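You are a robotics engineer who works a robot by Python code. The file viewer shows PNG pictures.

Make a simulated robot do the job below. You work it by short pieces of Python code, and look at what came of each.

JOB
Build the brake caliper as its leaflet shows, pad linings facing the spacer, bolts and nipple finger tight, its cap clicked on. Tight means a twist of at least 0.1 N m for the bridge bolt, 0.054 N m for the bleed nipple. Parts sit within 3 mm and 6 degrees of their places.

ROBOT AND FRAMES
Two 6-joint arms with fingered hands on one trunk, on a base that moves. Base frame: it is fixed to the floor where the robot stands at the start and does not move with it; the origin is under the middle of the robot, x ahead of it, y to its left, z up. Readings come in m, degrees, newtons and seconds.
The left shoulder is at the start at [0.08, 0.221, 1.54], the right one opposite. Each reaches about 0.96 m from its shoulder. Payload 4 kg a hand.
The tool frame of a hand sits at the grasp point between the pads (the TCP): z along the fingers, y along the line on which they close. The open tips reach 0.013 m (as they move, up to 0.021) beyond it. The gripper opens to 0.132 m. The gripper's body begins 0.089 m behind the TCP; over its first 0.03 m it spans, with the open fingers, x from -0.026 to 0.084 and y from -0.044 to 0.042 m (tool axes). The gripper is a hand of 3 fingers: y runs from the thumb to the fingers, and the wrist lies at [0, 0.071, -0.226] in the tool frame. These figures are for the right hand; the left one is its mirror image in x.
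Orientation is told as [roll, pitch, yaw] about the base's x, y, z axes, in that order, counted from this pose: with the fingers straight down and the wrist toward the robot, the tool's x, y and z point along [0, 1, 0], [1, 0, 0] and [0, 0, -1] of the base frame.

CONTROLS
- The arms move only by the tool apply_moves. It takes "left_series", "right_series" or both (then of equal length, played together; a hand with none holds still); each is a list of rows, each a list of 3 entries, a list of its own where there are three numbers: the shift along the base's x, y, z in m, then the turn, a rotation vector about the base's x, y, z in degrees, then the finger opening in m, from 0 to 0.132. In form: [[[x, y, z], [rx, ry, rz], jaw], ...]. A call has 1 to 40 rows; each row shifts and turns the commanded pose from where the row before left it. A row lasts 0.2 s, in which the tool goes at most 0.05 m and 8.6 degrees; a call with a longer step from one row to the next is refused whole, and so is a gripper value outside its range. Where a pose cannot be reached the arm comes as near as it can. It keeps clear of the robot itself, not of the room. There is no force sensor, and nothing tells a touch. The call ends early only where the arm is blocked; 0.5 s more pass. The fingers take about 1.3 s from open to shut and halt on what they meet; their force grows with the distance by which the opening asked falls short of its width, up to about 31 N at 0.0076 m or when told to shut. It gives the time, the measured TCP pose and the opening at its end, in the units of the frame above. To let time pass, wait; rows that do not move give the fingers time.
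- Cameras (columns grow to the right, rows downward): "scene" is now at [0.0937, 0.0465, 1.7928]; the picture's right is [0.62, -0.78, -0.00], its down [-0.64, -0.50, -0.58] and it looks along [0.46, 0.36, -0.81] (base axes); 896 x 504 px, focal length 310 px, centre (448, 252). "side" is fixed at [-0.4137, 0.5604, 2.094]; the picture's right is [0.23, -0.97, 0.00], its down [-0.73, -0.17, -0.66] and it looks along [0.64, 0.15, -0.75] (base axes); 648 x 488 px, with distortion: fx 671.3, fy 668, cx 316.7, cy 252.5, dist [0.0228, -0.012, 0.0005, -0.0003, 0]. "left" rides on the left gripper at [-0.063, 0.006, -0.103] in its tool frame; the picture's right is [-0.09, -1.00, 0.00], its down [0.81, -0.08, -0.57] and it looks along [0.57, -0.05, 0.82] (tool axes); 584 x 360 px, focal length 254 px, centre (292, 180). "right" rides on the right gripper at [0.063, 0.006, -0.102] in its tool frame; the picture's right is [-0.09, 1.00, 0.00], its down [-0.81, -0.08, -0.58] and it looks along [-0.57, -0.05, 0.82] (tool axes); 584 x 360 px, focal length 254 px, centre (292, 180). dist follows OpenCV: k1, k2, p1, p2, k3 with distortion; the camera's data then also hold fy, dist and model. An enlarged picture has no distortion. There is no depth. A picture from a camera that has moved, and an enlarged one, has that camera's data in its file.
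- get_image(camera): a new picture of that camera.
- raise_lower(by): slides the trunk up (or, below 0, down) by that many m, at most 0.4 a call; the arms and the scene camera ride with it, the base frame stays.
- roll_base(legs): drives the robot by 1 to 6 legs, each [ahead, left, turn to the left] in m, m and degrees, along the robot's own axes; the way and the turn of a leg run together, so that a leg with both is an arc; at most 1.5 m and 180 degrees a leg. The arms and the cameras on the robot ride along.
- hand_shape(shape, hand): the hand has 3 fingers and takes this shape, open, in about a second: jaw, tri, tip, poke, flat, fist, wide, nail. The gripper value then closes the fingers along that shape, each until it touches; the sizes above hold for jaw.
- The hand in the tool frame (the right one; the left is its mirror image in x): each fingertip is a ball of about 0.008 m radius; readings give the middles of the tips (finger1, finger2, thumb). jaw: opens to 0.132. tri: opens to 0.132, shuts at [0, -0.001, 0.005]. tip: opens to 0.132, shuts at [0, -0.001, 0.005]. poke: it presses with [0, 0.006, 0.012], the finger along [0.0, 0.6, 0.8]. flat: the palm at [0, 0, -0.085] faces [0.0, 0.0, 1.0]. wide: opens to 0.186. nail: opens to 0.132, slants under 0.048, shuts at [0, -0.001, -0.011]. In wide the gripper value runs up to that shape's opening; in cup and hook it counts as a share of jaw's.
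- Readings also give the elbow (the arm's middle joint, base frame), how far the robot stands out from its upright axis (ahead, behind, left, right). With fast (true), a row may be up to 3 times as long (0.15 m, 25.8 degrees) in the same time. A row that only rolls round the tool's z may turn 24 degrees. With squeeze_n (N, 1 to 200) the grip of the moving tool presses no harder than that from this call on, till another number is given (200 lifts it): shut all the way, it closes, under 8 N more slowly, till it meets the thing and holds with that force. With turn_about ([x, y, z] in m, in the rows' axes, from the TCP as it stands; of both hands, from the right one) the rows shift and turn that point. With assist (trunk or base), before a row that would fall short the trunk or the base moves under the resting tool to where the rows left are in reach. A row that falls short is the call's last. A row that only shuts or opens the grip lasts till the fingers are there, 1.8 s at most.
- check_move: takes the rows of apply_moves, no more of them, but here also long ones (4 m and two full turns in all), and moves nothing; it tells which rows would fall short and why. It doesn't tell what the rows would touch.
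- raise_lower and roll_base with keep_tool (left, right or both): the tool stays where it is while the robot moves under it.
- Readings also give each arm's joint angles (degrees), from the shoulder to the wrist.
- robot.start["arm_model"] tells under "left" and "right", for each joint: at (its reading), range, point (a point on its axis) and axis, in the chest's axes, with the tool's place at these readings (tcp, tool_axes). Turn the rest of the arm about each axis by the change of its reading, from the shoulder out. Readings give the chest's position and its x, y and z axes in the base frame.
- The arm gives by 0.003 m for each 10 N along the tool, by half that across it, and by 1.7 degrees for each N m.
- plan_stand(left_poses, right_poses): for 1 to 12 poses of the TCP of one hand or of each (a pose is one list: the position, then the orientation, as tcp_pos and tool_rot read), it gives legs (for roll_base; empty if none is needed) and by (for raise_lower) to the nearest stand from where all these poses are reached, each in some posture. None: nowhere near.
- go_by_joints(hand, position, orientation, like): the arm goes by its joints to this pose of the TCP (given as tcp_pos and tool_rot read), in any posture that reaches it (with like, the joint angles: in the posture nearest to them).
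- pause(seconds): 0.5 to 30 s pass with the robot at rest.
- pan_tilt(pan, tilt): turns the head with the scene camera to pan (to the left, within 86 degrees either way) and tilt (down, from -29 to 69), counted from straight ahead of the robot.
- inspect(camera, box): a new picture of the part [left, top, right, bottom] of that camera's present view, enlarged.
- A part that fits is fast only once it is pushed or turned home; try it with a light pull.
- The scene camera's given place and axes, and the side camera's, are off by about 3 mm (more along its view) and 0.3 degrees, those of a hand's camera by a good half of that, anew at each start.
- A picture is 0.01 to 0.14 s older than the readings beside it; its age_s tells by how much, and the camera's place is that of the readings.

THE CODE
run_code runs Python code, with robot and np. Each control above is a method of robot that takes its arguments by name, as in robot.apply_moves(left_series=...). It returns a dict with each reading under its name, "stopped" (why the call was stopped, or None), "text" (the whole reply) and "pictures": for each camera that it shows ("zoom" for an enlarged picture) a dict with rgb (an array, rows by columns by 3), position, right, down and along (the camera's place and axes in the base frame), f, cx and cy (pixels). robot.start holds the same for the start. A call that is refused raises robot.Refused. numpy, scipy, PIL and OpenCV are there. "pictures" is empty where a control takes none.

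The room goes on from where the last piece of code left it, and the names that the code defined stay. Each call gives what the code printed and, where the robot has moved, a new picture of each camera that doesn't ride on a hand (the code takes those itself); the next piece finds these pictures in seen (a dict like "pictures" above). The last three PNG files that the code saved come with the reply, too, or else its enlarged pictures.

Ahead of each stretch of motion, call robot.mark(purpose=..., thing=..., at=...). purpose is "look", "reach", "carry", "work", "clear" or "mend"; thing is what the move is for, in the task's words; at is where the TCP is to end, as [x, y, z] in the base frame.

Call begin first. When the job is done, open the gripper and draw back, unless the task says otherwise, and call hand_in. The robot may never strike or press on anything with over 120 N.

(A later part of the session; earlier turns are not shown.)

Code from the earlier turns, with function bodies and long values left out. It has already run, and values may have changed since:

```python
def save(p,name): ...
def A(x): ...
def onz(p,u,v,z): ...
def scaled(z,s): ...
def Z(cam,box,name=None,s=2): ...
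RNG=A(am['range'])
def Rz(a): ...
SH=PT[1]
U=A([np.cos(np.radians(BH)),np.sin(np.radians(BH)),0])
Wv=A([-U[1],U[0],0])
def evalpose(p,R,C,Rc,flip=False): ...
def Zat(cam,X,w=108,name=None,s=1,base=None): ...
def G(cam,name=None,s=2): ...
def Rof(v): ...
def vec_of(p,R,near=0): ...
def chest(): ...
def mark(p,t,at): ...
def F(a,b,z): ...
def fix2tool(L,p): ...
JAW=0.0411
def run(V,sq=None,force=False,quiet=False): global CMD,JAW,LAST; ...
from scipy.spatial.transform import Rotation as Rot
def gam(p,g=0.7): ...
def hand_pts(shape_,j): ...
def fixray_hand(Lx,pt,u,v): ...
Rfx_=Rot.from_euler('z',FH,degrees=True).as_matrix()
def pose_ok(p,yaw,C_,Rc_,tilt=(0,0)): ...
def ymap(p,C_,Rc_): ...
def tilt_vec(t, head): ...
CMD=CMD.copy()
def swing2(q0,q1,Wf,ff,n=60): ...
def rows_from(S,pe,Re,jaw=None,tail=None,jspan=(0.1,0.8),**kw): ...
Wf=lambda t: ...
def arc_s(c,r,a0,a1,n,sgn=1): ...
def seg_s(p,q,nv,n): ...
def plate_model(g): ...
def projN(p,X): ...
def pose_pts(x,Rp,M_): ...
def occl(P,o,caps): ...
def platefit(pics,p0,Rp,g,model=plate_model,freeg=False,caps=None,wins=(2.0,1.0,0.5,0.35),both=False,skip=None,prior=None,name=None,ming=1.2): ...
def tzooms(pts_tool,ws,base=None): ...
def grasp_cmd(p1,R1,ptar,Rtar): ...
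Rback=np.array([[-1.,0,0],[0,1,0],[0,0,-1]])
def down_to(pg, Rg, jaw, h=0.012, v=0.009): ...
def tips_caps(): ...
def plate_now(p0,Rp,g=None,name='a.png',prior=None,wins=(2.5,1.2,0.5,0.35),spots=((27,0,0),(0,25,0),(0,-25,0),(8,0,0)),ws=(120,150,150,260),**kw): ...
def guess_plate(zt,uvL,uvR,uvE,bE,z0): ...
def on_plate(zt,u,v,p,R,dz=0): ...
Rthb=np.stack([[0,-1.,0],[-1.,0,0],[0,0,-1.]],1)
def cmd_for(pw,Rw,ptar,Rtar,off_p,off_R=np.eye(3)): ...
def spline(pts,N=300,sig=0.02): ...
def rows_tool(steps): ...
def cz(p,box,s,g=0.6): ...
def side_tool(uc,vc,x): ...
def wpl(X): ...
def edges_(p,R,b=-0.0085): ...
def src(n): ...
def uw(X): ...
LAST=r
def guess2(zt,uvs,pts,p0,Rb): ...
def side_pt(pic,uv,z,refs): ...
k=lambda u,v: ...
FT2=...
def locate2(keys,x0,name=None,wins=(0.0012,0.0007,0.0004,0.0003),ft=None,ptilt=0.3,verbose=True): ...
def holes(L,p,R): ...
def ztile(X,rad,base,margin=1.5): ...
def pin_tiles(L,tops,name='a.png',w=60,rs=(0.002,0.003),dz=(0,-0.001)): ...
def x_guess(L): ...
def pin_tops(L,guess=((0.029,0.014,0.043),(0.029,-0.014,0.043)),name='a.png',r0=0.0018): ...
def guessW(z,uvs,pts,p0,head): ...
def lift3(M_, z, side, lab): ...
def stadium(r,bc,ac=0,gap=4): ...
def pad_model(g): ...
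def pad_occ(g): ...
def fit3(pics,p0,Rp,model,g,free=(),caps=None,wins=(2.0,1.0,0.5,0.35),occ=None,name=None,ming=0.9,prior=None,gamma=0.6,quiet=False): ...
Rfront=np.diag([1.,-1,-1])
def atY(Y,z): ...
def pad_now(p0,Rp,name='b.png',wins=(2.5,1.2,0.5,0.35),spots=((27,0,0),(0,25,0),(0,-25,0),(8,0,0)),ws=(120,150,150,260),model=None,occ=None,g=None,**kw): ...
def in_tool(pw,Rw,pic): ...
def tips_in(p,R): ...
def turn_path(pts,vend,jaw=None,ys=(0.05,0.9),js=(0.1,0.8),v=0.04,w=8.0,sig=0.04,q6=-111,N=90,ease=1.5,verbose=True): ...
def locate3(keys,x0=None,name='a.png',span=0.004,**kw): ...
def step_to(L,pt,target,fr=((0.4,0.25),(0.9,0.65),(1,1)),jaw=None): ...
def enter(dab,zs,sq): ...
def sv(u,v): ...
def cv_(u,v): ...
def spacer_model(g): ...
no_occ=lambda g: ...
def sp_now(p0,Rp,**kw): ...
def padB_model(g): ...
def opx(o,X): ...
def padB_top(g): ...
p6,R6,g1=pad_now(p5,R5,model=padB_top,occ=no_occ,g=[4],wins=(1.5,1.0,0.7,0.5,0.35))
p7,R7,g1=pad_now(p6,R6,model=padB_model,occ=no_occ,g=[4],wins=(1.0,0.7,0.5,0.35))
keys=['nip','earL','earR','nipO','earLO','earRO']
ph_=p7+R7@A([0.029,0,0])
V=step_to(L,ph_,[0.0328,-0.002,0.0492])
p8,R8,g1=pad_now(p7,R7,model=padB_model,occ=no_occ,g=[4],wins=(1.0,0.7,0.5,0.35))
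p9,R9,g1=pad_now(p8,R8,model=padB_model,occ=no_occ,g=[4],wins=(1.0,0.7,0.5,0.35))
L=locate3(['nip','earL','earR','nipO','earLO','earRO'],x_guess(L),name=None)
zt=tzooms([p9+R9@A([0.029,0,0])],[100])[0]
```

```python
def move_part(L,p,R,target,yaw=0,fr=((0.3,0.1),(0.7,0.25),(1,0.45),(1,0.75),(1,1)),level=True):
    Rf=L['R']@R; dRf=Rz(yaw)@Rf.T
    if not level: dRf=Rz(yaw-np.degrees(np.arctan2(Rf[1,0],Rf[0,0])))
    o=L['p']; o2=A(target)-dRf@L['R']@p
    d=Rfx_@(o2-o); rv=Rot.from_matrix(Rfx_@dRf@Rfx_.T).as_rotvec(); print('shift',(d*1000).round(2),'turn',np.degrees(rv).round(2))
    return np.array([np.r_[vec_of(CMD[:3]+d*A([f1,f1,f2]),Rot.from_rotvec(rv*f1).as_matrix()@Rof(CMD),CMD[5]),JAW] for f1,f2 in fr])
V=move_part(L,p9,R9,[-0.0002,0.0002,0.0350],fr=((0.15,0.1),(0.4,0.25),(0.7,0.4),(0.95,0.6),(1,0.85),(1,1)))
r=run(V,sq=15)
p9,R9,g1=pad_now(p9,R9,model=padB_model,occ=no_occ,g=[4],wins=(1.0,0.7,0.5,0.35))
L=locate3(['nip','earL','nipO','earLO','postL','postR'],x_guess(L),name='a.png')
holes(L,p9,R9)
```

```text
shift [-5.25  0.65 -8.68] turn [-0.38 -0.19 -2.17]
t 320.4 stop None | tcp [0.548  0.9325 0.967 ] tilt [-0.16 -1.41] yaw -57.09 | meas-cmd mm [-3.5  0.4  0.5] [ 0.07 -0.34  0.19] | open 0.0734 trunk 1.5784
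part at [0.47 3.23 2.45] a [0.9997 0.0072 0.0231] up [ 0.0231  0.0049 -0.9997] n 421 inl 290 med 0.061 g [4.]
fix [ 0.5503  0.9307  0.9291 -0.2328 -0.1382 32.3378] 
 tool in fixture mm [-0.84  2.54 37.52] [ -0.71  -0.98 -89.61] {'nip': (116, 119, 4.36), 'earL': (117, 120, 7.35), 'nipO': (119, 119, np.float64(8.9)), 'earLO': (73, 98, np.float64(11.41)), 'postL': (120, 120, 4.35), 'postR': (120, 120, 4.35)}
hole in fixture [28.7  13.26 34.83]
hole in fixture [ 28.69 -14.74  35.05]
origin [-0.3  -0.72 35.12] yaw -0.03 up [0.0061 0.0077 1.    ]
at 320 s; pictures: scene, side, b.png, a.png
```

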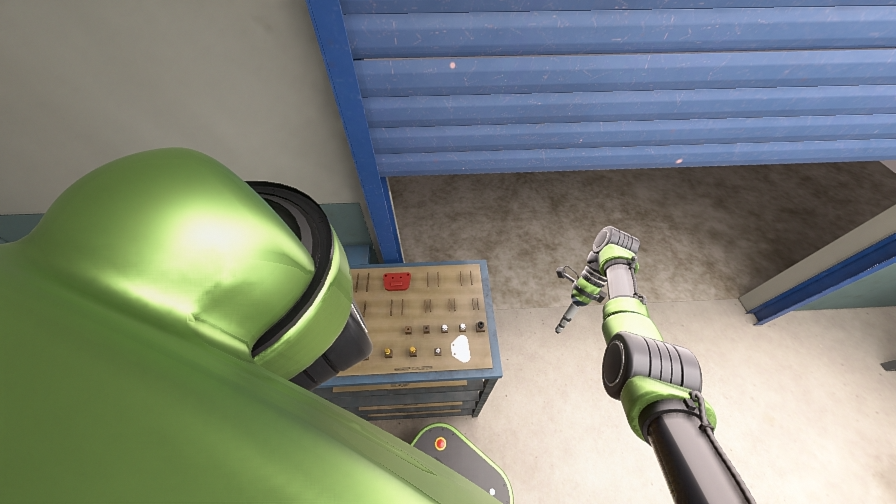

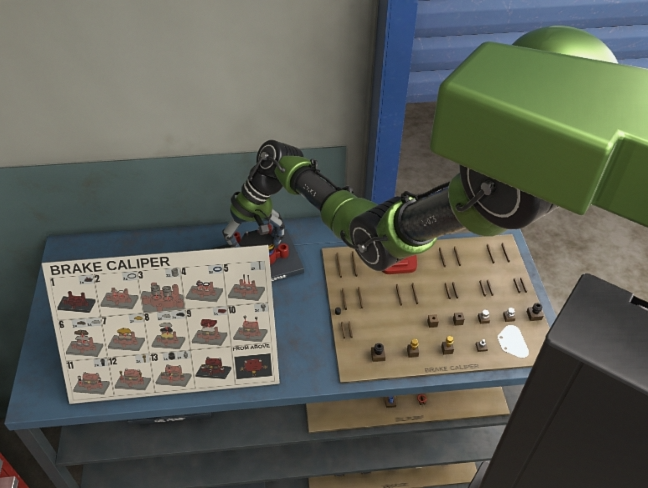

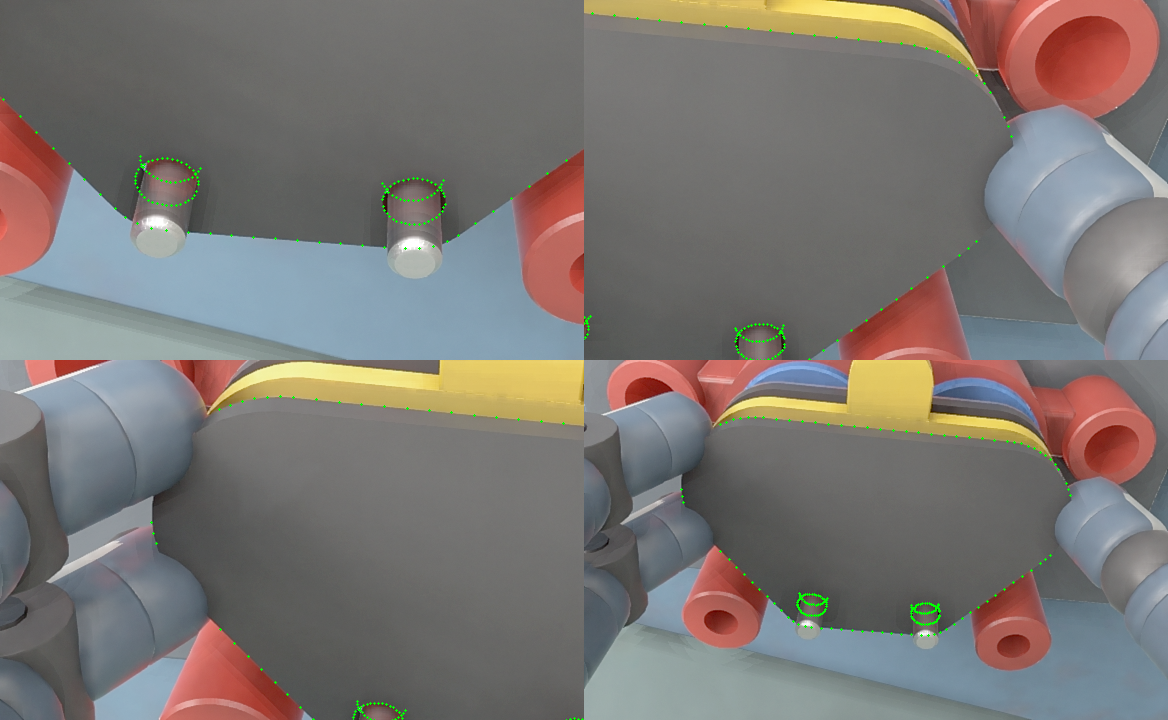

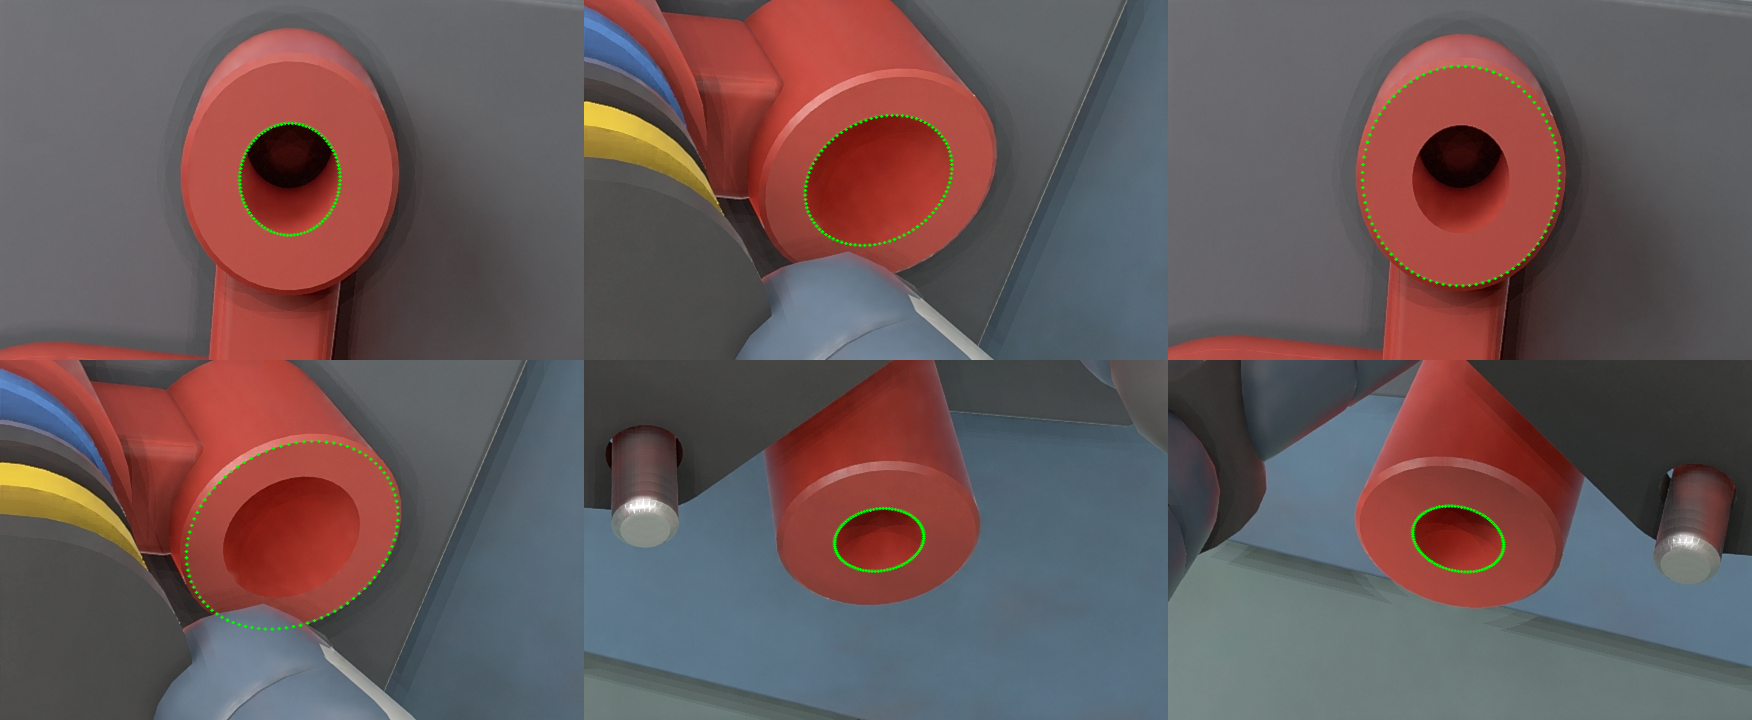

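```python
V=step_to(L,p9,[0.0,0.0002,0.0312],fr=((0.6,0.3),(1,0.65),(1,0.9),(1,1)))
r=run(V,sq=15)
p9,R9,g1=pad_now(p9,R9,model=padB_model,occ=no_occ,g=[4],wins=(1.0,0.7,0.5,0.35))
L=locate3(['nip','earL','nipO','postL','postR'],x_guess(L),name=None)
holes(L,p9,R9); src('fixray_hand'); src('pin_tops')
```

```text
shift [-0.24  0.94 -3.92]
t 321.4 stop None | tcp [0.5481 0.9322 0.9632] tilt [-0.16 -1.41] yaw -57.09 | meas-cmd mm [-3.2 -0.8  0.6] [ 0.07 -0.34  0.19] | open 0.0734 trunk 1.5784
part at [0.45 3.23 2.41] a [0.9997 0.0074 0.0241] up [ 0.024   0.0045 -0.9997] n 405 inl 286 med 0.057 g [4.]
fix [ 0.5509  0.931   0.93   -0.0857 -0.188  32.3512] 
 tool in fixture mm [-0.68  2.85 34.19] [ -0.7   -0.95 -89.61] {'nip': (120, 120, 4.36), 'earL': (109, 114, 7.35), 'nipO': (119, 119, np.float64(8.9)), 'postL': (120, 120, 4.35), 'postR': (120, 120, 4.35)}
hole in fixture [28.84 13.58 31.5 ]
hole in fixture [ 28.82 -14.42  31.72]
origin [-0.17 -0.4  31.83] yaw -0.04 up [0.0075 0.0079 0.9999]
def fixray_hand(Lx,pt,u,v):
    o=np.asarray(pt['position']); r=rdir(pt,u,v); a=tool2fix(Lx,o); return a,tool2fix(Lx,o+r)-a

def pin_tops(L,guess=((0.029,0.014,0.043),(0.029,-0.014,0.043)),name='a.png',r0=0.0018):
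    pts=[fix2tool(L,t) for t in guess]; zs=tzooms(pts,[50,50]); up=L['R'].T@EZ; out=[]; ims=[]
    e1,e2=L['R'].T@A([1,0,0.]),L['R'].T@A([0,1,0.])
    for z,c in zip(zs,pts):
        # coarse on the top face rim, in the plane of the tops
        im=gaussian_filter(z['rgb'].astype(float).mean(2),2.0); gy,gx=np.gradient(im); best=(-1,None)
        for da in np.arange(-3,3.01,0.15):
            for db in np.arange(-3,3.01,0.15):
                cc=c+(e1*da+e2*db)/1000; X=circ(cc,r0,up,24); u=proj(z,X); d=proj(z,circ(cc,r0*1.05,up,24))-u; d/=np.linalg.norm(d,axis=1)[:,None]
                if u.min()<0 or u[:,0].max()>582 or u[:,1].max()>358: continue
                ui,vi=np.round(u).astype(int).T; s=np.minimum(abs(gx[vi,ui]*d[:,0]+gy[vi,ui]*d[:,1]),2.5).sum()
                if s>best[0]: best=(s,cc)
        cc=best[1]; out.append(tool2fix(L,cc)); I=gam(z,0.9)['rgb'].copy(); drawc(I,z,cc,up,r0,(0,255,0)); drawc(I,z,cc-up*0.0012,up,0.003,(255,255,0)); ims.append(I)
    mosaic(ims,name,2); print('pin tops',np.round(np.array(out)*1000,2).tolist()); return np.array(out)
at 321 s; pictures: scene, side, b.png
```

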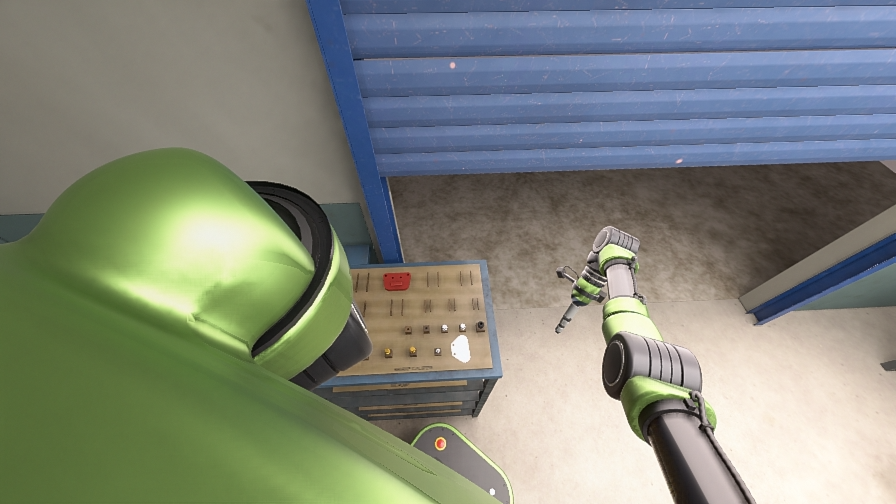

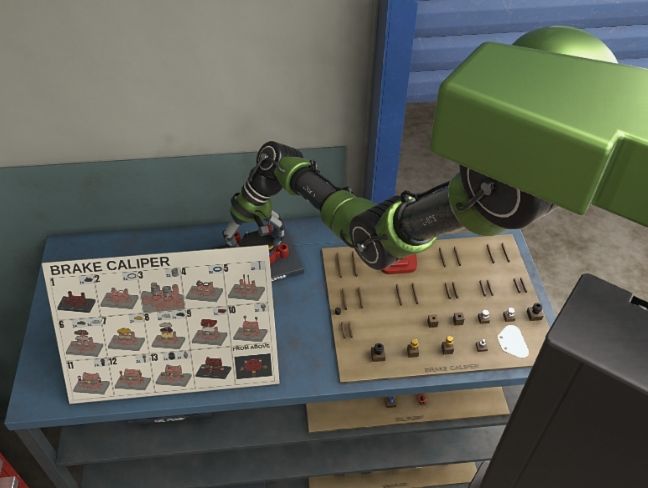

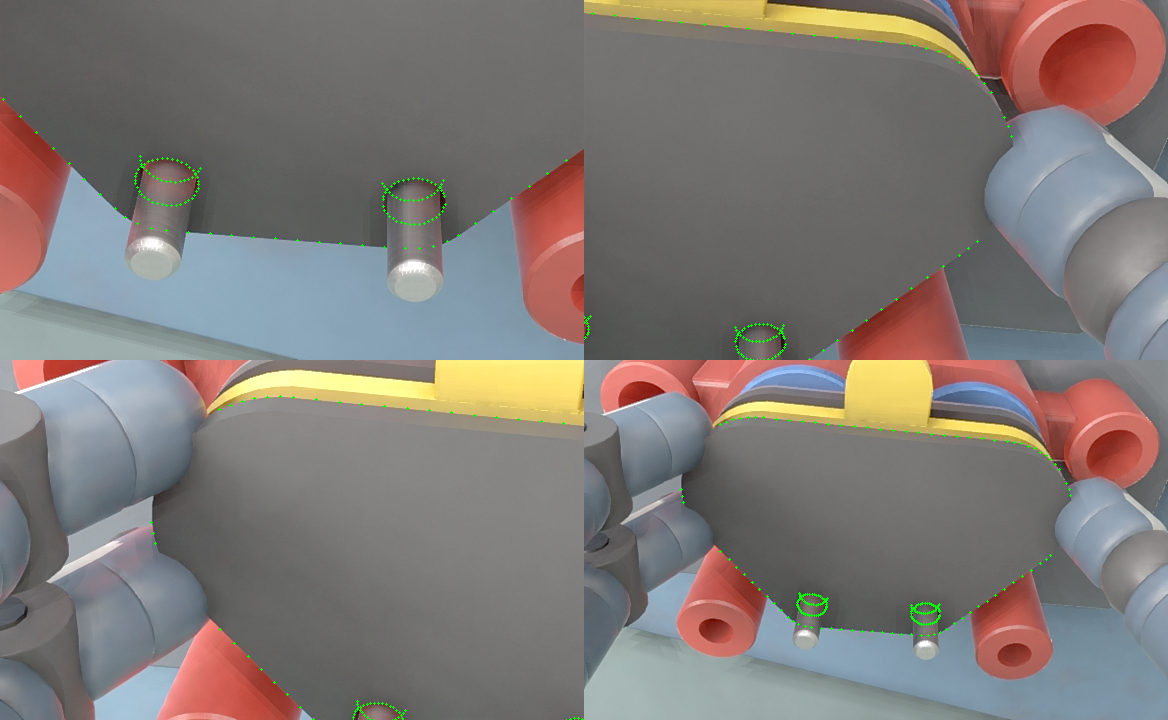

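```python
mark('clear','pad',CMD[:3]+[0,0,0.045])
c=CMD.copy(); c[2]-=0.0007
V=np.array([np.r_[c,0.069],np.r_[c,0.073],np.r_[c,0.0765],np.r_[c,0.080],np.r_[c,0.084],np.r_[c+[0,0,0.001,0,0,0],0.092],np.r_[c+[0,0,0.008,0,0,0],0.094],np.r_[c+[0,0,0.022,0,0,0],0.094],np.r_[c+[0,0,0.036,0,0,0],0.094],np.r_[c+[0,0,0.043,0,0,0],0.094]])
r=run(V,sq=15)
L=locate3(['nip','earL','earR','nipO','postL','postR'],x_guess(L),name=None)
pp=fix2tool(L,[0,0,0.0313]); 
p9,R9,g1=pad_now(pp,L['R'].T,model=padB_model,occ=no_occ,g=[4],wins=(1.5,1.0,0.7,0.5,0.35))
holes(L,p9,R9); PTS=pin_tops(L)
```

```text
t 324.0 stop None | tcp [0.5474 0.9339 1.0054] tilt [-0.1 -1.5] yaw -57.09 | meas-cmd mm [-3.9  0.9  0.5] [ 0.12 -0.43  0.2 ] | open 0.0933 trunk 1.5784
fix [ 0.5515  0.931   0.9289 -0.184  -0.2166 32.4125] 
 tool in fixture mm [-0.22  3.92 75.86] [ -0.66  -1.05 -89.58] {'nip': (120, 120, 4.36), 'earL': (120, 120, 7.35), 'earR': (120, 120, 7.35), 'nipO': (111, 111, np.float64(8.9)), 'postL': (120, 120, 4.35), 'postR': (120, 120, 4.35)}
part at [-0.11  3.43 44.83] a [0.9997 0.0085 0.0222] up [ 0.0222  0.0095 -0.9997] n 591 inl 413 med 0.065 g [4.]
hole in fixture [29.54 13.93 30.93]
hole in fixture [ 29.5  -14.07  30.99]
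origin [ 0.52 -0.03 31.08] yaw -0.08 up [0.0039 0.0021 1.    ]
pin tops [[27.65, 12.05, 43.0], [26.9, -14.3, 43.0]]
at 324 s; pictures: scene, side, b.png, a.png
```

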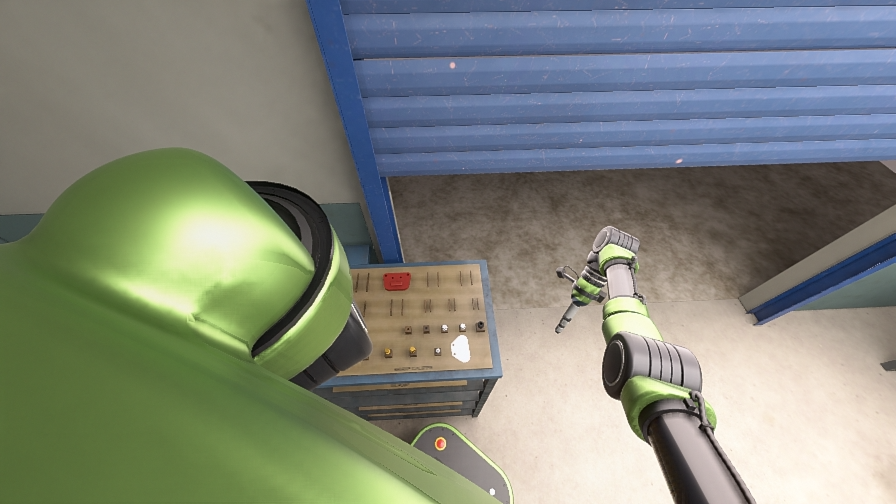

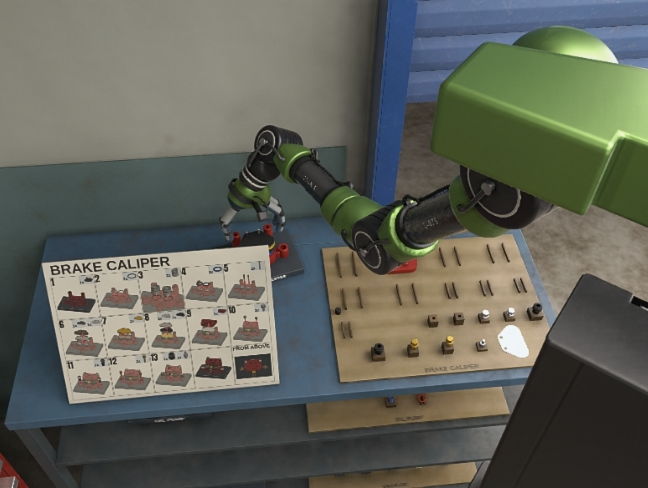

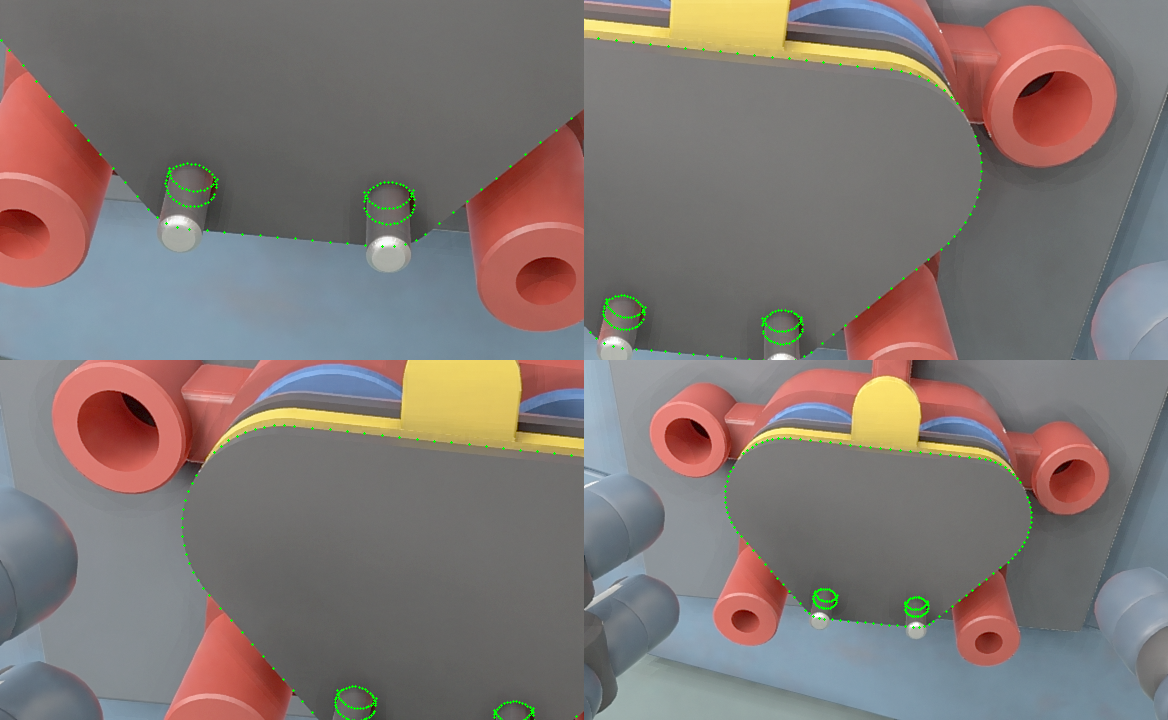

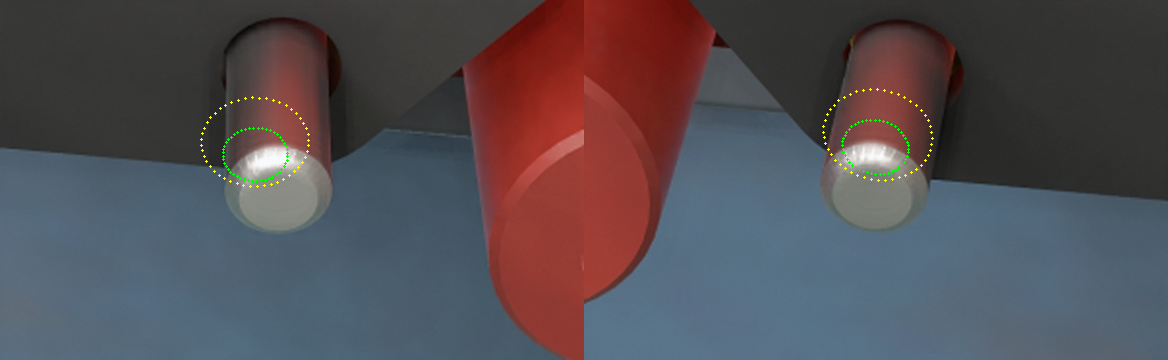

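```python
def pins_at(L,uvs,z=0.0432,guess=((0.029,0.014,0.043),(0.029,-0.014,0.043))):
    zs=tzooms([fix2tool(L,t) for t in guess],[50,50]); out=[]
    for zz,(u,v) in zip(zs,uvs):
        a,d=fixray_hand(L,zz,u,v); out.append(a+d*(z-a[2])/d[2])
    print((np.array(out)*1000).round(2)); return np.array(out)
PTS=pins_at(L,[(278.5,201),(288,197)])
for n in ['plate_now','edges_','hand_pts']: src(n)
print(Rthb,Rback,Rfront)
s2=Zat('side',A([0.463,0.341,0.8965]),108,'a.png',1.5)
```

```text
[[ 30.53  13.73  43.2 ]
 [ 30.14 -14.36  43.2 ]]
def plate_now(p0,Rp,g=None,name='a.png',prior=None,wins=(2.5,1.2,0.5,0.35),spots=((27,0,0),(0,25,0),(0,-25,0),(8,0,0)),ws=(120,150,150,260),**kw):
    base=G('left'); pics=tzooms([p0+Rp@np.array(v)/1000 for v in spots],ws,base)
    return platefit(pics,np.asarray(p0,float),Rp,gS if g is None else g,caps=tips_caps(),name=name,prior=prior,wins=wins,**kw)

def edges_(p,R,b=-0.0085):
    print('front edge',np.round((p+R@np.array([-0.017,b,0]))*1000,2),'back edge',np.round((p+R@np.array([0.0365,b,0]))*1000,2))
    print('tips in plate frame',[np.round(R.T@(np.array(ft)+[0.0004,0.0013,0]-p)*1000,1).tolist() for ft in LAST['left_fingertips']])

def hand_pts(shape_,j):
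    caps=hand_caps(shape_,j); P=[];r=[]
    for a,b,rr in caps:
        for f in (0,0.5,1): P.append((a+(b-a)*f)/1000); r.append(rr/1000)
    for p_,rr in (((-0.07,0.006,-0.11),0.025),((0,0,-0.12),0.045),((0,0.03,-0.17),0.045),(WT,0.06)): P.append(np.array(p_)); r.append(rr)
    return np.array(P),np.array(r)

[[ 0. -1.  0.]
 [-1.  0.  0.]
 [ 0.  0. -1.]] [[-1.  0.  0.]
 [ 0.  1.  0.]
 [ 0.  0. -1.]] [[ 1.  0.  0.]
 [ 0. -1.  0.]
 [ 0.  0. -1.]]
at 324 s; pictures: a.png
```

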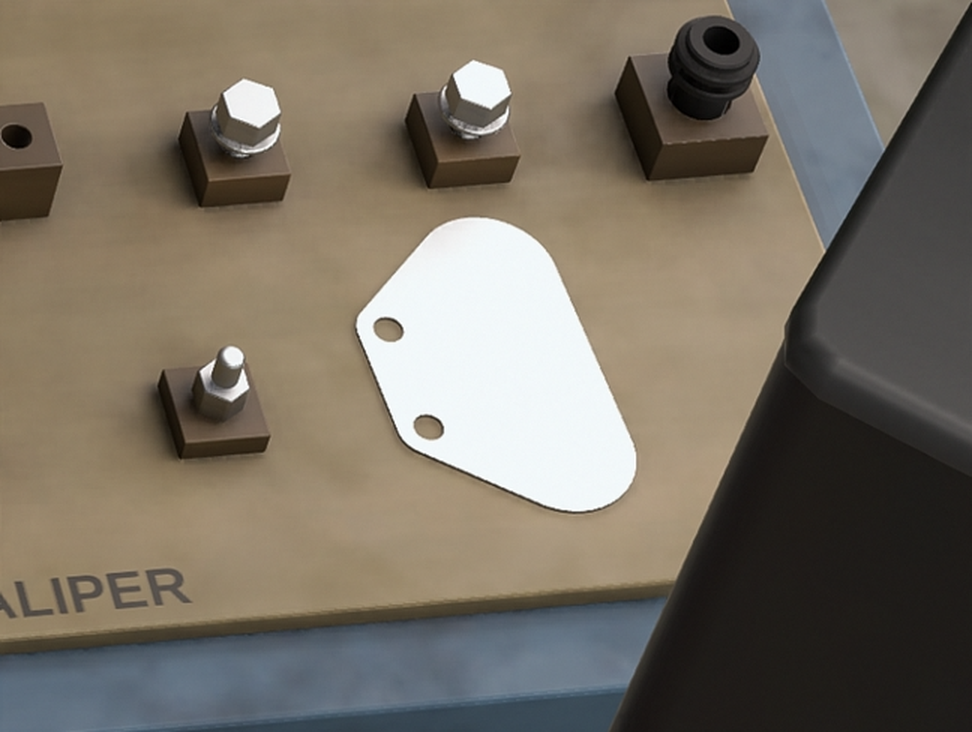

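```python
C_,Rc_=chest()
print('            '+''.join(('%-6d'%y) for y in range(-180,180,60)))
for nm,p in (('shim2',[0.466,0.335,0.902]),('shim2 up',[0.466,0.335,0.96]),('fix',F(0.01,0,0.045)),('bridge',[0.622,0.615,0.91]),('postL',F(0.039,0.038,0.055)),('postR',F(0.039,-0.038,0.055)),('earL',F(-0.002,0.062,0.02)),('earR',F(-0.002,-0.062,0.02)),('nip',F(-0.044,0,0.01))):
    print('%-11s'%nm,ymap(p,C_,Rc_))
for y in (-67,):
    e=pose_ok([0.466,0.335,0.902],y,C_,Rc_); print(e[0].round(1))
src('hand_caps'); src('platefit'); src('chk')
```

```text
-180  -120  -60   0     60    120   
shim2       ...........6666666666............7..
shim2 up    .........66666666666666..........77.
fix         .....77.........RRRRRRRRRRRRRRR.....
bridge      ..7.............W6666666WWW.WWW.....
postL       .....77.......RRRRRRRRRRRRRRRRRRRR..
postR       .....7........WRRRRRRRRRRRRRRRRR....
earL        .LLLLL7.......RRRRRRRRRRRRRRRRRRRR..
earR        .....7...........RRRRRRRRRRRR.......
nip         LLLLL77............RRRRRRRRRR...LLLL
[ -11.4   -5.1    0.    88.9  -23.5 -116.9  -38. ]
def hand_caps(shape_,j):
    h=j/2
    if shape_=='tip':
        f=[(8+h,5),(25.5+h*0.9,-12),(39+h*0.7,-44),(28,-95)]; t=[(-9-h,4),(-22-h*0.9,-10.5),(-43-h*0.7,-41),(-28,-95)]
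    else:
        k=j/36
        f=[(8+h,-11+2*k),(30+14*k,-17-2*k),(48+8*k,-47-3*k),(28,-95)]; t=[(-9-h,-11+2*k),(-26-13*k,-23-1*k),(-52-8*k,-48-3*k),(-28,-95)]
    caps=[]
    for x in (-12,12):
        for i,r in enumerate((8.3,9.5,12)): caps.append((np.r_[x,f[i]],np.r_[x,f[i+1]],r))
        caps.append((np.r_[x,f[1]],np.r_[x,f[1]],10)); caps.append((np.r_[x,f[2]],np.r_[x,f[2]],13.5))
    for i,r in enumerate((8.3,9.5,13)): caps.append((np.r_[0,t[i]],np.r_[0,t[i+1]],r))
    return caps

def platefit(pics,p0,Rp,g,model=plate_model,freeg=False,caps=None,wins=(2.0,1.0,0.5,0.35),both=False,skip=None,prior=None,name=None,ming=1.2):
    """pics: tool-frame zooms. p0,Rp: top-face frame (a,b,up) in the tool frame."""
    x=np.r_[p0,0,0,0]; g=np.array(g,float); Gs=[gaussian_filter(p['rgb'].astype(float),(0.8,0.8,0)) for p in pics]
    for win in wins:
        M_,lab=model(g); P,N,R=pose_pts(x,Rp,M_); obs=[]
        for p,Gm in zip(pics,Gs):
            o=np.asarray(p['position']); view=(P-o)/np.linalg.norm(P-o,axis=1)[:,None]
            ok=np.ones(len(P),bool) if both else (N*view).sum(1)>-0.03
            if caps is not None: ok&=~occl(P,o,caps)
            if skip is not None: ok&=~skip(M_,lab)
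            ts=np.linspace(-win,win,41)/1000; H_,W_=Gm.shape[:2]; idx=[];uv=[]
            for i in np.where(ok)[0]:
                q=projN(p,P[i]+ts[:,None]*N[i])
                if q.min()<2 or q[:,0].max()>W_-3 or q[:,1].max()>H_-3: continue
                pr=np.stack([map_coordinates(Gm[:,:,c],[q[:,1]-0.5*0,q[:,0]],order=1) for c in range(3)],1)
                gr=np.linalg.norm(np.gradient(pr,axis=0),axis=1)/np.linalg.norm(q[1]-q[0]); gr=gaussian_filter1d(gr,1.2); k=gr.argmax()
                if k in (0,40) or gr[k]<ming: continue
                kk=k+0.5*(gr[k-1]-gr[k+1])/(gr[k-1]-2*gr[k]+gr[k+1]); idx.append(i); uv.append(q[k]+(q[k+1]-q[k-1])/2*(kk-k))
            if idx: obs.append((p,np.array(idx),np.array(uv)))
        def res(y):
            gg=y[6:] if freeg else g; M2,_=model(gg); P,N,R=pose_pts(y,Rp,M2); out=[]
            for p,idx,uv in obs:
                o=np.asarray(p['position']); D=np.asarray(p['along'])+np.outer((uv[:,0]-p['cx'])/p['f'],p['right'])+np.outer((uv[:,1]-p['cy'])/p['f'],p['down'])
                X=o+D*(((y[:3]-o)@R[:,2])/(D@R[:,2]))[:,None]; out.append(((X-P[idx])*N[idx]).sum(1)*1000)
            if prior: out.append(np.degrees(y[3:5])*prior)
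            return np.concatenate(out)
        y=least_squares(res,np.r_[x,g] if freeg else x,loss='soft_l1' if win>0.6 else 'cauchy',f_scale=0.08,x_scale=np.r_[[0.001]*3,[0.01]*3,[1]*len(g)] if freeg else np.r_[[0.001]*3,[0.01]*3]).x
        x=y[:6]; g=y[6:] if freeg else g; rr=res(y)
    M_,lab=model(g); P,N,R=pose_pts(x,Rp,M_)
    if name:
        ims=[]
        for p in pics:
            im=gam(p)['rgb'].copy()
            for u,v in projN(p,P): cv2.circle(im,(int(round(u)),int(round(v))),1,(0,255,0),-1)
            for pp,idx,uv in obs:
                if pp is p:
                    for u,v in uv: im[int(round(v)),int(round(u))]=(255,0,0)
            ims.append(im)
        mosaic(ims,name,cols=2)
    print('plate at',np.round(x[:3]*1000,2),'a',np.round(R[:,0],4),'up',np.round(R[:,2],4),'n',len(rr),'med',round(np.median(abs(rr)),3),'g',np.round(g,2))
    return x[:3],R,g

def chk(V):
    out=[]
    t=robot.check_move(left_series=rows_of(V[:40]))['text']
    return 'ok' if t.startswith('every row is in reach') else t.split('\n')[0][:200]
at 324 s; pictures: none, as the robot has not moved
```

```python
print(LAST['text'])
print(SH,RNG)
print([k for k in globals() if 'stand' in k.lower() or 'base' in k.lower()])
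```

```text
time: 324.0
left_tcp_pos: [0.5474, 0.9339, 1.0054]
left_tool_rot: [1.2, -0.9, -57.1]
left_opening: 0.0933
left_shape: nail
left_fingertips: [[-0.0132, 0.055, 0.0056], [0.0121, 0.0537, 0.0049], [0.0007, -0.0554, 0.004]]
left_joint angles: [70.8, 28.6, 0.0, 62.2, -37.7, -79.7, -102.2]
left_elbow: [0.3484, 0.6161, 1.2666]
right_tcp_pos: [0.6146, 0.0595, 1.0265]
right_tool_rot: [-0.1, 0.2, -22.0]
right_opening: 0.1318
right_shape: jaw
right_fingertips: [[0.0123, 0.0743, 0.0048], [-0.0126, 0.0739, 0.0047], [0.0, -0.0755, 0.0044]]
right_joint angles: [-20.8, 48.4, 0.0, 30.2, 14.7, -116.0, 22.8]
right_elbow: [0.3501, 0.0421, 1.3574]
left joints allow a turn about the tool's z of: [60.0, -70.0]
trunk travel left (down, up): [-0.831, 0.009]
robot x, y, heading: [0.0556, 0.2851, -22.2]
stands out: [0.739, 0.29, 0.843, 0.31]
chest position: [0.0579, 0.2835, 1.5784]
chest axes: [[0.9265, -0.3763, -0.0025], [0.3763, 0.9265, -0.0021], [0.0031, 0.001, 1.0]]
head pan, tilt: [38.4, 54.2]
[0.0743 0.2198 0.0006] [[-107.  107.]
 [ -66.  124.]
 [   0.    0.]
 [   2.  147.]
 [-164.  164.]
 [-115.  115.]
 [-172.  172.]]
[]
at 324 s; pictures: none, as the robot has not moved
```

```python
s=G('scene'); zs_=Z('scene',[280,330,580,499],'a.png',1.4)
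d=Z('side',[250,300,648,488],'b.png',1.5)
print(robot.start['text'][:1500])
```

```text
time: 0.0
left_tcp_pos: [0.728, 0.221, 1.0083]
left_tool_rot: [0.0, -28.7, 0.0]
left_opening: 0.1318
left_shape: jaw
left_fingertips: [[-0.0123, 0.0739, 0.005], [0.012, 0.0743, 0.0047], [0.0006, -0.0749, 0.0045]]
left_joint angles: [0.0, 36.7, 0.0, 56.7, 0.0, -104.5, 0.0]
left_elbow: [0.3331, 0.2226, 1.2612]
right_tcp_pos: [0.6047, 0.0066, 0.9858]
right_tool_rot: [0.0, 0.1, 0.0]
right_opening: 0.1318
right_shape: jaw
right_fingertips: [[0.0123, 0.0743, 0.0048], [-0.0126, 0.0739, 0.0047], [0.0, -0.0755, 0.0044]]
right_joint angles: [-21.0, 48.2, 0.0, 30.6, 14.8, -116.0, 23.0]
right_elbow: [0.3629, -0.1116, 1.3182]
trunk travel left (down, up): [-0.792, 0.048]
robot x, y, heading: [-0.0011, 0.0004, 0.2]
stands out: [0.807, 0.29, 0.294, 0.312]
chest position: [0.0066, -0.0001, 1.5391]
chest axes: [[1.0, 0.0, -0.0037], [0.0, 1.0, -0.0007], [0.0037, 0.0007, 1.0]]
head pan, tilt: [38.4, 54.2]
at 324 s; pictures: a.png, b.png
```

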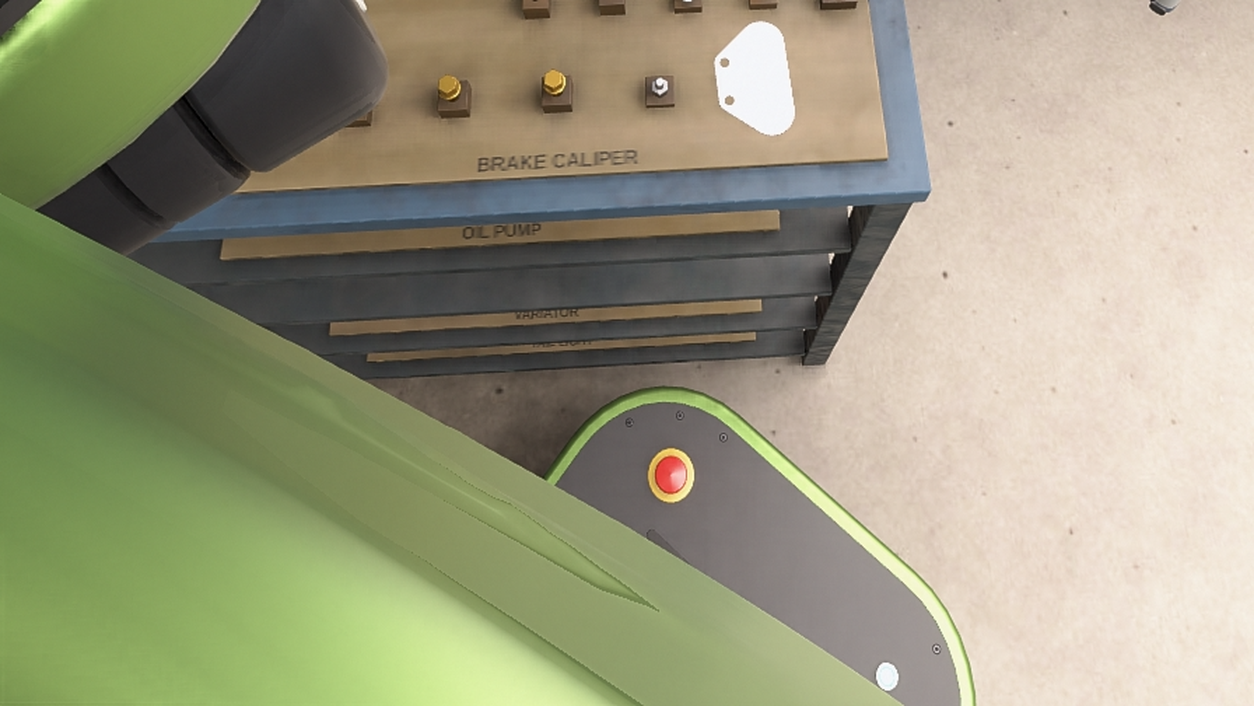

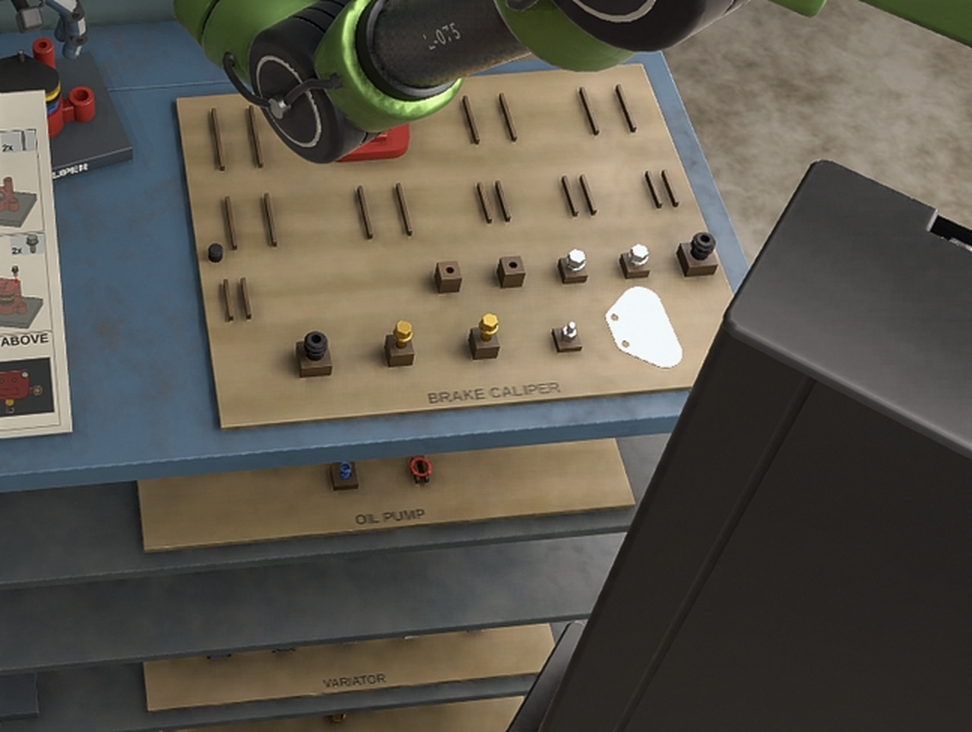

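```python
print('leg',uw(onz(zs_,815,365,0)),'bench top edge',uw(onz(zs_,600,205,0.889)),uw(onz(zs_,930,190,0.889)))
B0=A([0.0556,0.2851]); 
for zt_ in (0.15,0.2,0.25,0.3,0.35):
    X=[onz(zs_,u,v,zt_) for u,v in ((665,388),(600,415),(560,465),(740,408),(830,492),(910,570),(962,645),(973,700))]
    print(zt_,'u max',round(X[0]@U,3),[(Rz(22.2)@(x-np.r_[B0,zt_]))[:2].round(3).tolist() for x in X])
for zt_ in (0.1,0.15,0.2,0.25,0.3): print('low shelf',zt_,uw(onz(zs_,600,366,zt_)))
```

```text
leg [477.9  74.8   0. ] bench top edge [468.6 288.3 889. ] [468.6  58.3 889. ]
0.15 u max 0.443 [[0.219, 0.203], [0.153, 0.243], [0.088, 0.246], [0.257, 0.123], [0.254, -0.004], [0.25, -0.112], [0.229, -0.189], [0.198, -0.222]]
0.2 u max 0.437 [[0.216, 0.198], [0.151, 0.237], [0.088, 0.24], [0.252, 0.121], [0.25, -0.002], [0.245, -0.107], [0.225, -0.182], [0.195, -0.214]]
0.25 u max 0.431 [[0.212, 0.193], [0.149, 0.231], [0.088, 0.234], [0.247, 0.118], [0.245, -0.001], [0.24, -0.102], [0.221, -0.175], [0.192, -0.206]]
0.3 u max 0.425 [[0.208, 0.189], [0.147, 0.226], [0.089, 0.228], [0.242, 0.116], [0.24, 0.001], [0.236, -0.098], [0.217, -0.168], [0.188, -0.198]]
0.35 u max 0.419 [[0.204, 0.184], [0.145, 0.22], [0.089, 0.222], [0.237, 0.114], [0.235, 0.002], [0.231, -0.093], [0.213, -0.161], [0.185, -0.19]]
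low shelf 0.1 [475.1 339.1 100. ]
low shelf 0.15 [468.4 335.9 150. ]
low shelf 0.2 [461.7 332.6 200. ]
low shelf 0.25 [455.  329.4 250. ]
low shelf 0.3 [448.3 326.2 300. ]
at 324 s; pictures: none, as the robot has not moved
```

```python
import time
HP={k:hand_pts(*k) for k in [('tip',30),('nail',48)]}
def ok_pose(p,yaw,C_,Rc_,hp=('tip',30),q6=-113):
    R=Rof(np.r_[0,0,0,0,0,yaw]); e=evalpose(np.asarray(p,float),R,C_,Rc_)
    if e is None: return False,None
    q,m,cl,pts=e; P,r=HP[hp]; X=P@R.T+p; u=X@U; w=X@Wv
    post=(np.hypot(np.maximum(0.885-u,0),np.maximum(np.maximum(0.38-w,w-0.445),0))-r).min(); wall=np.where(w>0.4,0.965-u-r,1).min()
    return (q[5]>=q6 and abs(q[6])<170 and m>1.5 and cl>0.01 and min(post,wall)>0.006 and q[3]>10),q
def window(p,C_,Rc_):
    ys=np.arange(-180,180,10); ok=[];q7=[]
    for y in ys:
        o,q=ok_pose(p,y,C_,Rc_); ok.append(o); q7.append(q[6] if q is not None else 0)
    best=(0,0)
    for i in range(36):
        n=0
        while n<36 and ok[(i+n)%36] and (n==0 or abs(q7[(i+n)%36]-q7[(i+n-1)%36])<90): n+=1
        if n>best[0]: best=(n,ys[i])
    return (best[0]-1)*10,best[1]
def stand(hd,w,gap=0.03,z=1.578):
    rel=np.radians(hd-18.75); u=0.469-gap-(0.15*abs(np.cos(rel))+0.14*abs(np.sin(rel))+0.095)
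    return u*U+w*Wv+[0.002,-0.0016,z],Rz(hd)
print(stand(-22.2,0.252,0.026)[0],C_)
t0=time.time()
for hd in (-50,-35,-22,-10):
    for w in (0.18,0.215,0.25,0.29,0.33):
        C1,R1_=stand(hd,w,z=1.585)
        o,q=ok_pose(A([0.466,0.335,0.902]),-67,C1,R1_,('nail',48)); o2,q2=ok_pose(F(0.01,0,0.045),212.5,C1,R1_,('nail',48))
        print(hd,w,'shim',o,None if q is None else q[[1,5]].round(0),'place',o2,None if q2 is None else q2[[0,3]].round(0))
print(time.time()-t0)
```

```text
[0.0564 0.283  1.578 ] [0.0579 0.2835 1.5784]
-50 0.18 shim True [ -28. -101.] place False None
-50 0.215 shim True [ -25. -106.] place False [120.  33.]
-50 0.25 shim True [ -22. -110.] place False [118.  48.]
-50 0.29 shim False [ -17. -114.] place False [115.  59.]
-50 0.33 shim False [ -13. -117.] place False [112.  67.]
-35 0.18 shim True [ -20. -108.] place True [102.  34.]
-35 0.215 shim True [ -16. -112.] place True [99. 48.]
-35 0.25 shim False [ -13. -114.] place True [97. 57.]
-35 0.29 shim False [  -8. -116.] place True [94. 65.]
-35 0.33 shim False [  -3. -118.] place True [90. 72.]
-22 0.18 shim True [ -12. -111.] place True [84. 44.]
-22 0.215 shim False [  -9. -114.] place True [81. 53.]
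-22 0.25 shim False [  -5. -115.] place True [78. 61.]
-22 0.29 shim False [   0. -117.] place True [75. 68.]
-22 0.33 shim False [   6. -117.] place True [71. 73.]
-10 0.18 shim True [  -6. -113.] place True [67. 47.]
-10 0.215 shim False [  -2. -114.] place True [65. 56.]
-10 0.25 shim False [   2. -115.] place True [61. 62.]
-10 0.29 shim False [   8. -115.] place True [58. 68.]
-10 0.33 shim False [  14. -114.] place True [54. 73.]
0.08091902732849121
at 324 s; pictures: none, as the robot has not moved
```

```python
pts_={'pL':F(0.039,0.038,0.058),'pR':F(0.039,-0.038,0.058),'nip':F(-0.044,0,0.008)}
t0=time.time()
for hd in (-40,-30,-22,-10,5,20):
    for w in (0.14,0.18,0.215,0.25,0.29,0.33,0.37):
        s_=''
        for k,p in pts_.items():
            best=(0,0,0)
            for z_ in (1.585,1.56,1.535,1.51):
                C1,R1_=stand(hd,w,z=z_); n,y=window(p,C1,R1_)
                if n>best[0]: best=(n,y,z_)
            s_+=' %s %3d from %4d z%.3f |'%(k,*best)
        print(hd,w,s_)
print(time.time()-t0)
```

```text
-40 0.14  pL   0 from    0 z0.000 | pR  30 from -110 z1.535 | nip  20 from  -60 z1.510 |
-40 0.18  pL  30 from -100 z1.510 | pR  60 from -110 z1.535 | nip  70 from  -90 z1.510 |
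-40 0.215  pL  50 from -100 z1.510 | pR  80 from  150 z1.510 | nip 100 from -100 z1.510 |
-40 0.25  pL  70 from -110 z1.535 | pR  90 from  130 z1.510 | nip 140 from -100 z1.510 |
-40 0.29  pL  80 from -110 z1.535 | pR  90 from  130 z1.560 | nip 150 from -110 z1.535 |
-40 0.33  pL 100 from  120 z1.535 | pR  90 from  130 z1.585 | nip 230 from -110 z1.585 |
-40 0.37  pL 120 from  100 z1.560 | pR  80 from  130 z1.585 | nip 160 from -120 z1.585 |
-30 0.14  pL  10 from -100 z1.510 | pR  50 from -180 z1.510 | nip  70 from -100 z1.510 |
-30 0.18  pL  50 from -110 z1.510 | pR  80 from  150 z1.510 | nip  90 from -100 z1.510 |
-30 0.215  pL  60 from -110 z1.510 | pR  90 from  130 z1.510 | nip 130 from -110 z1.510 |
-30 0.25  pL  80 from -110 z1.510 | pR  90 from  130 z1.535 | nip 140 from -110 z1.535 |
-30 0.29  pL 100 from  120 z1.510 | pR  90 from  130 z1.585 | nip 220 from -110 z1.560 |
-30 0.33  pL 110 from  110 z1.535 | pR  80 from  130 z1.585 | nip 230 from -120 z1.585 |
-30 0.37  pL 130 from   90 z1.560 | pR  80 from -130 z1.585 | nip 140 from -120 z1.585 |
-22 0.14  pL  30 from -110 z1.510 | pR  60 from  170 z1.510 | nip  80 from -100 z1.510 |
-22 0.18  pL  50 from -180 z1.510 | pR  70 from  150 z1.510 | nip 110 from -110 z1.510 |
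-22 0.215  pL  70 from -110 z1.510 | pR  90 from  130 z1.510 | nip 130 from -110 z1.510 |
-22 0.25  pL  80 from -110 z1.510 | pR  90 from  130 z1.560 | nip 150 from -110 z1.535 |
-22 0.29  pL  90 from -120 z1.560 | pR  80 from  130 z1.585 | nip 220 from -120 z1.560 |
-22 0.33  pL 100 from  120 z1.560 | pR  80 from -130 z1.585 | nip 220 from -120 z1.585 |
-22 0.37  pL 120 from   90 z1.560 | pR  80 from -130 z1.585 | nip 130 from -110 z1.585 |
-10 0.14  pL  30 from -160 z1.510 | pR  60 from  160 z1.510 | nip  90 from -110 z1.510 |
-10 0.18  pL  50 from -180 z1.535 | pR  80 from  140 z1.510 | nip 110 from -110 z1.510 |
-10 0.215  pL  70 from -110 z1.510 | pR  90 from  130 z1.535 | nip 140 from -110 z1.510 |
-10 0.25  pL  90 from -120 z1.510 | pR  80 from  130 z1.560 | nip 220 from -120 z1.535 |
-10 0.29  pL 100 from  120 z1.535 | pR  80 from -130 z1.585 | nip 220 from -120 z1.560 |
-10 0.33  pL 100 from  110 z1.560 | pR  80 from -130 z1.585 | nip 210 from -110 z1.585 |
-10 0.37  pL 120 from   90 z1.560 | pR  80 from -130 z1.585 | nip 200 from -110 z1.585 |
5 0.14  pL  30 from -170 z1.510 | pR  60 from -120 z1.510 | nip  90 from -110 z1.510 |
5 0.18  pL  60 from -120 z1.510 | pR  70 from -120 z1.510 | nip 120 from -120 z1.510 |
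5 0.215  pL  70 from -120 z1.510 | pR  80 from  130 z1.535 | nip 140 from -120 z1.510 |
5 0.25  pL  90 from -120 z1.510 | pR  80 from -130 z1.560 | nip 140 from -110 z1.535 |
5 0.29  pL  90 from -120 z1.535 | pR  80 from -130 z1.585 | nip 140 from -110 z1.560 |
5 0.33  pL 100 from -130 z1.560 | pR  80 from -130 z1.585 | nip 130 from -110 z1.585 |
5 0.37  pL 110 from  100 z1.560 | pR  90 from -140 z1.585 | nip 190 from -100 z1.585 |
20 0.14  pL  30 from -170 z1.510 | pR  50 from -120 z1.510 | nip  90 from -120 z1.510 |
20 0.18  pL  50 from -120 z1.510 | pR  60 from -120 z1.510 | nip 100 from -120 z1.510 |
20 0.215  pL  60 from  160 z1.535 | pR  80 from -130 z1.510 | nip 110 from -110 z1.510 |
20 0.25  pL  70 from -120 z1.510 | pR  80 from  130 z1.535 | nip 130 from -110 z1.510 |
20 0.29  pL  80 from -130 z1.535 | pR  80 from -130 z1.535 | nip 120 from -100 z1.535 |
20 0.33  pL  90 from -130 z1.535 | pR  90 from -140 z1.535 | nip 110 from -100 z1.560 |
20 0.37  pL  90 from  110 z1.560 | pR  90 from -140 z1.535 | nip 160 from  -80 z1.560 |
20.702620267868042
at 324 s; pictures: none, as the robot has not moved
```

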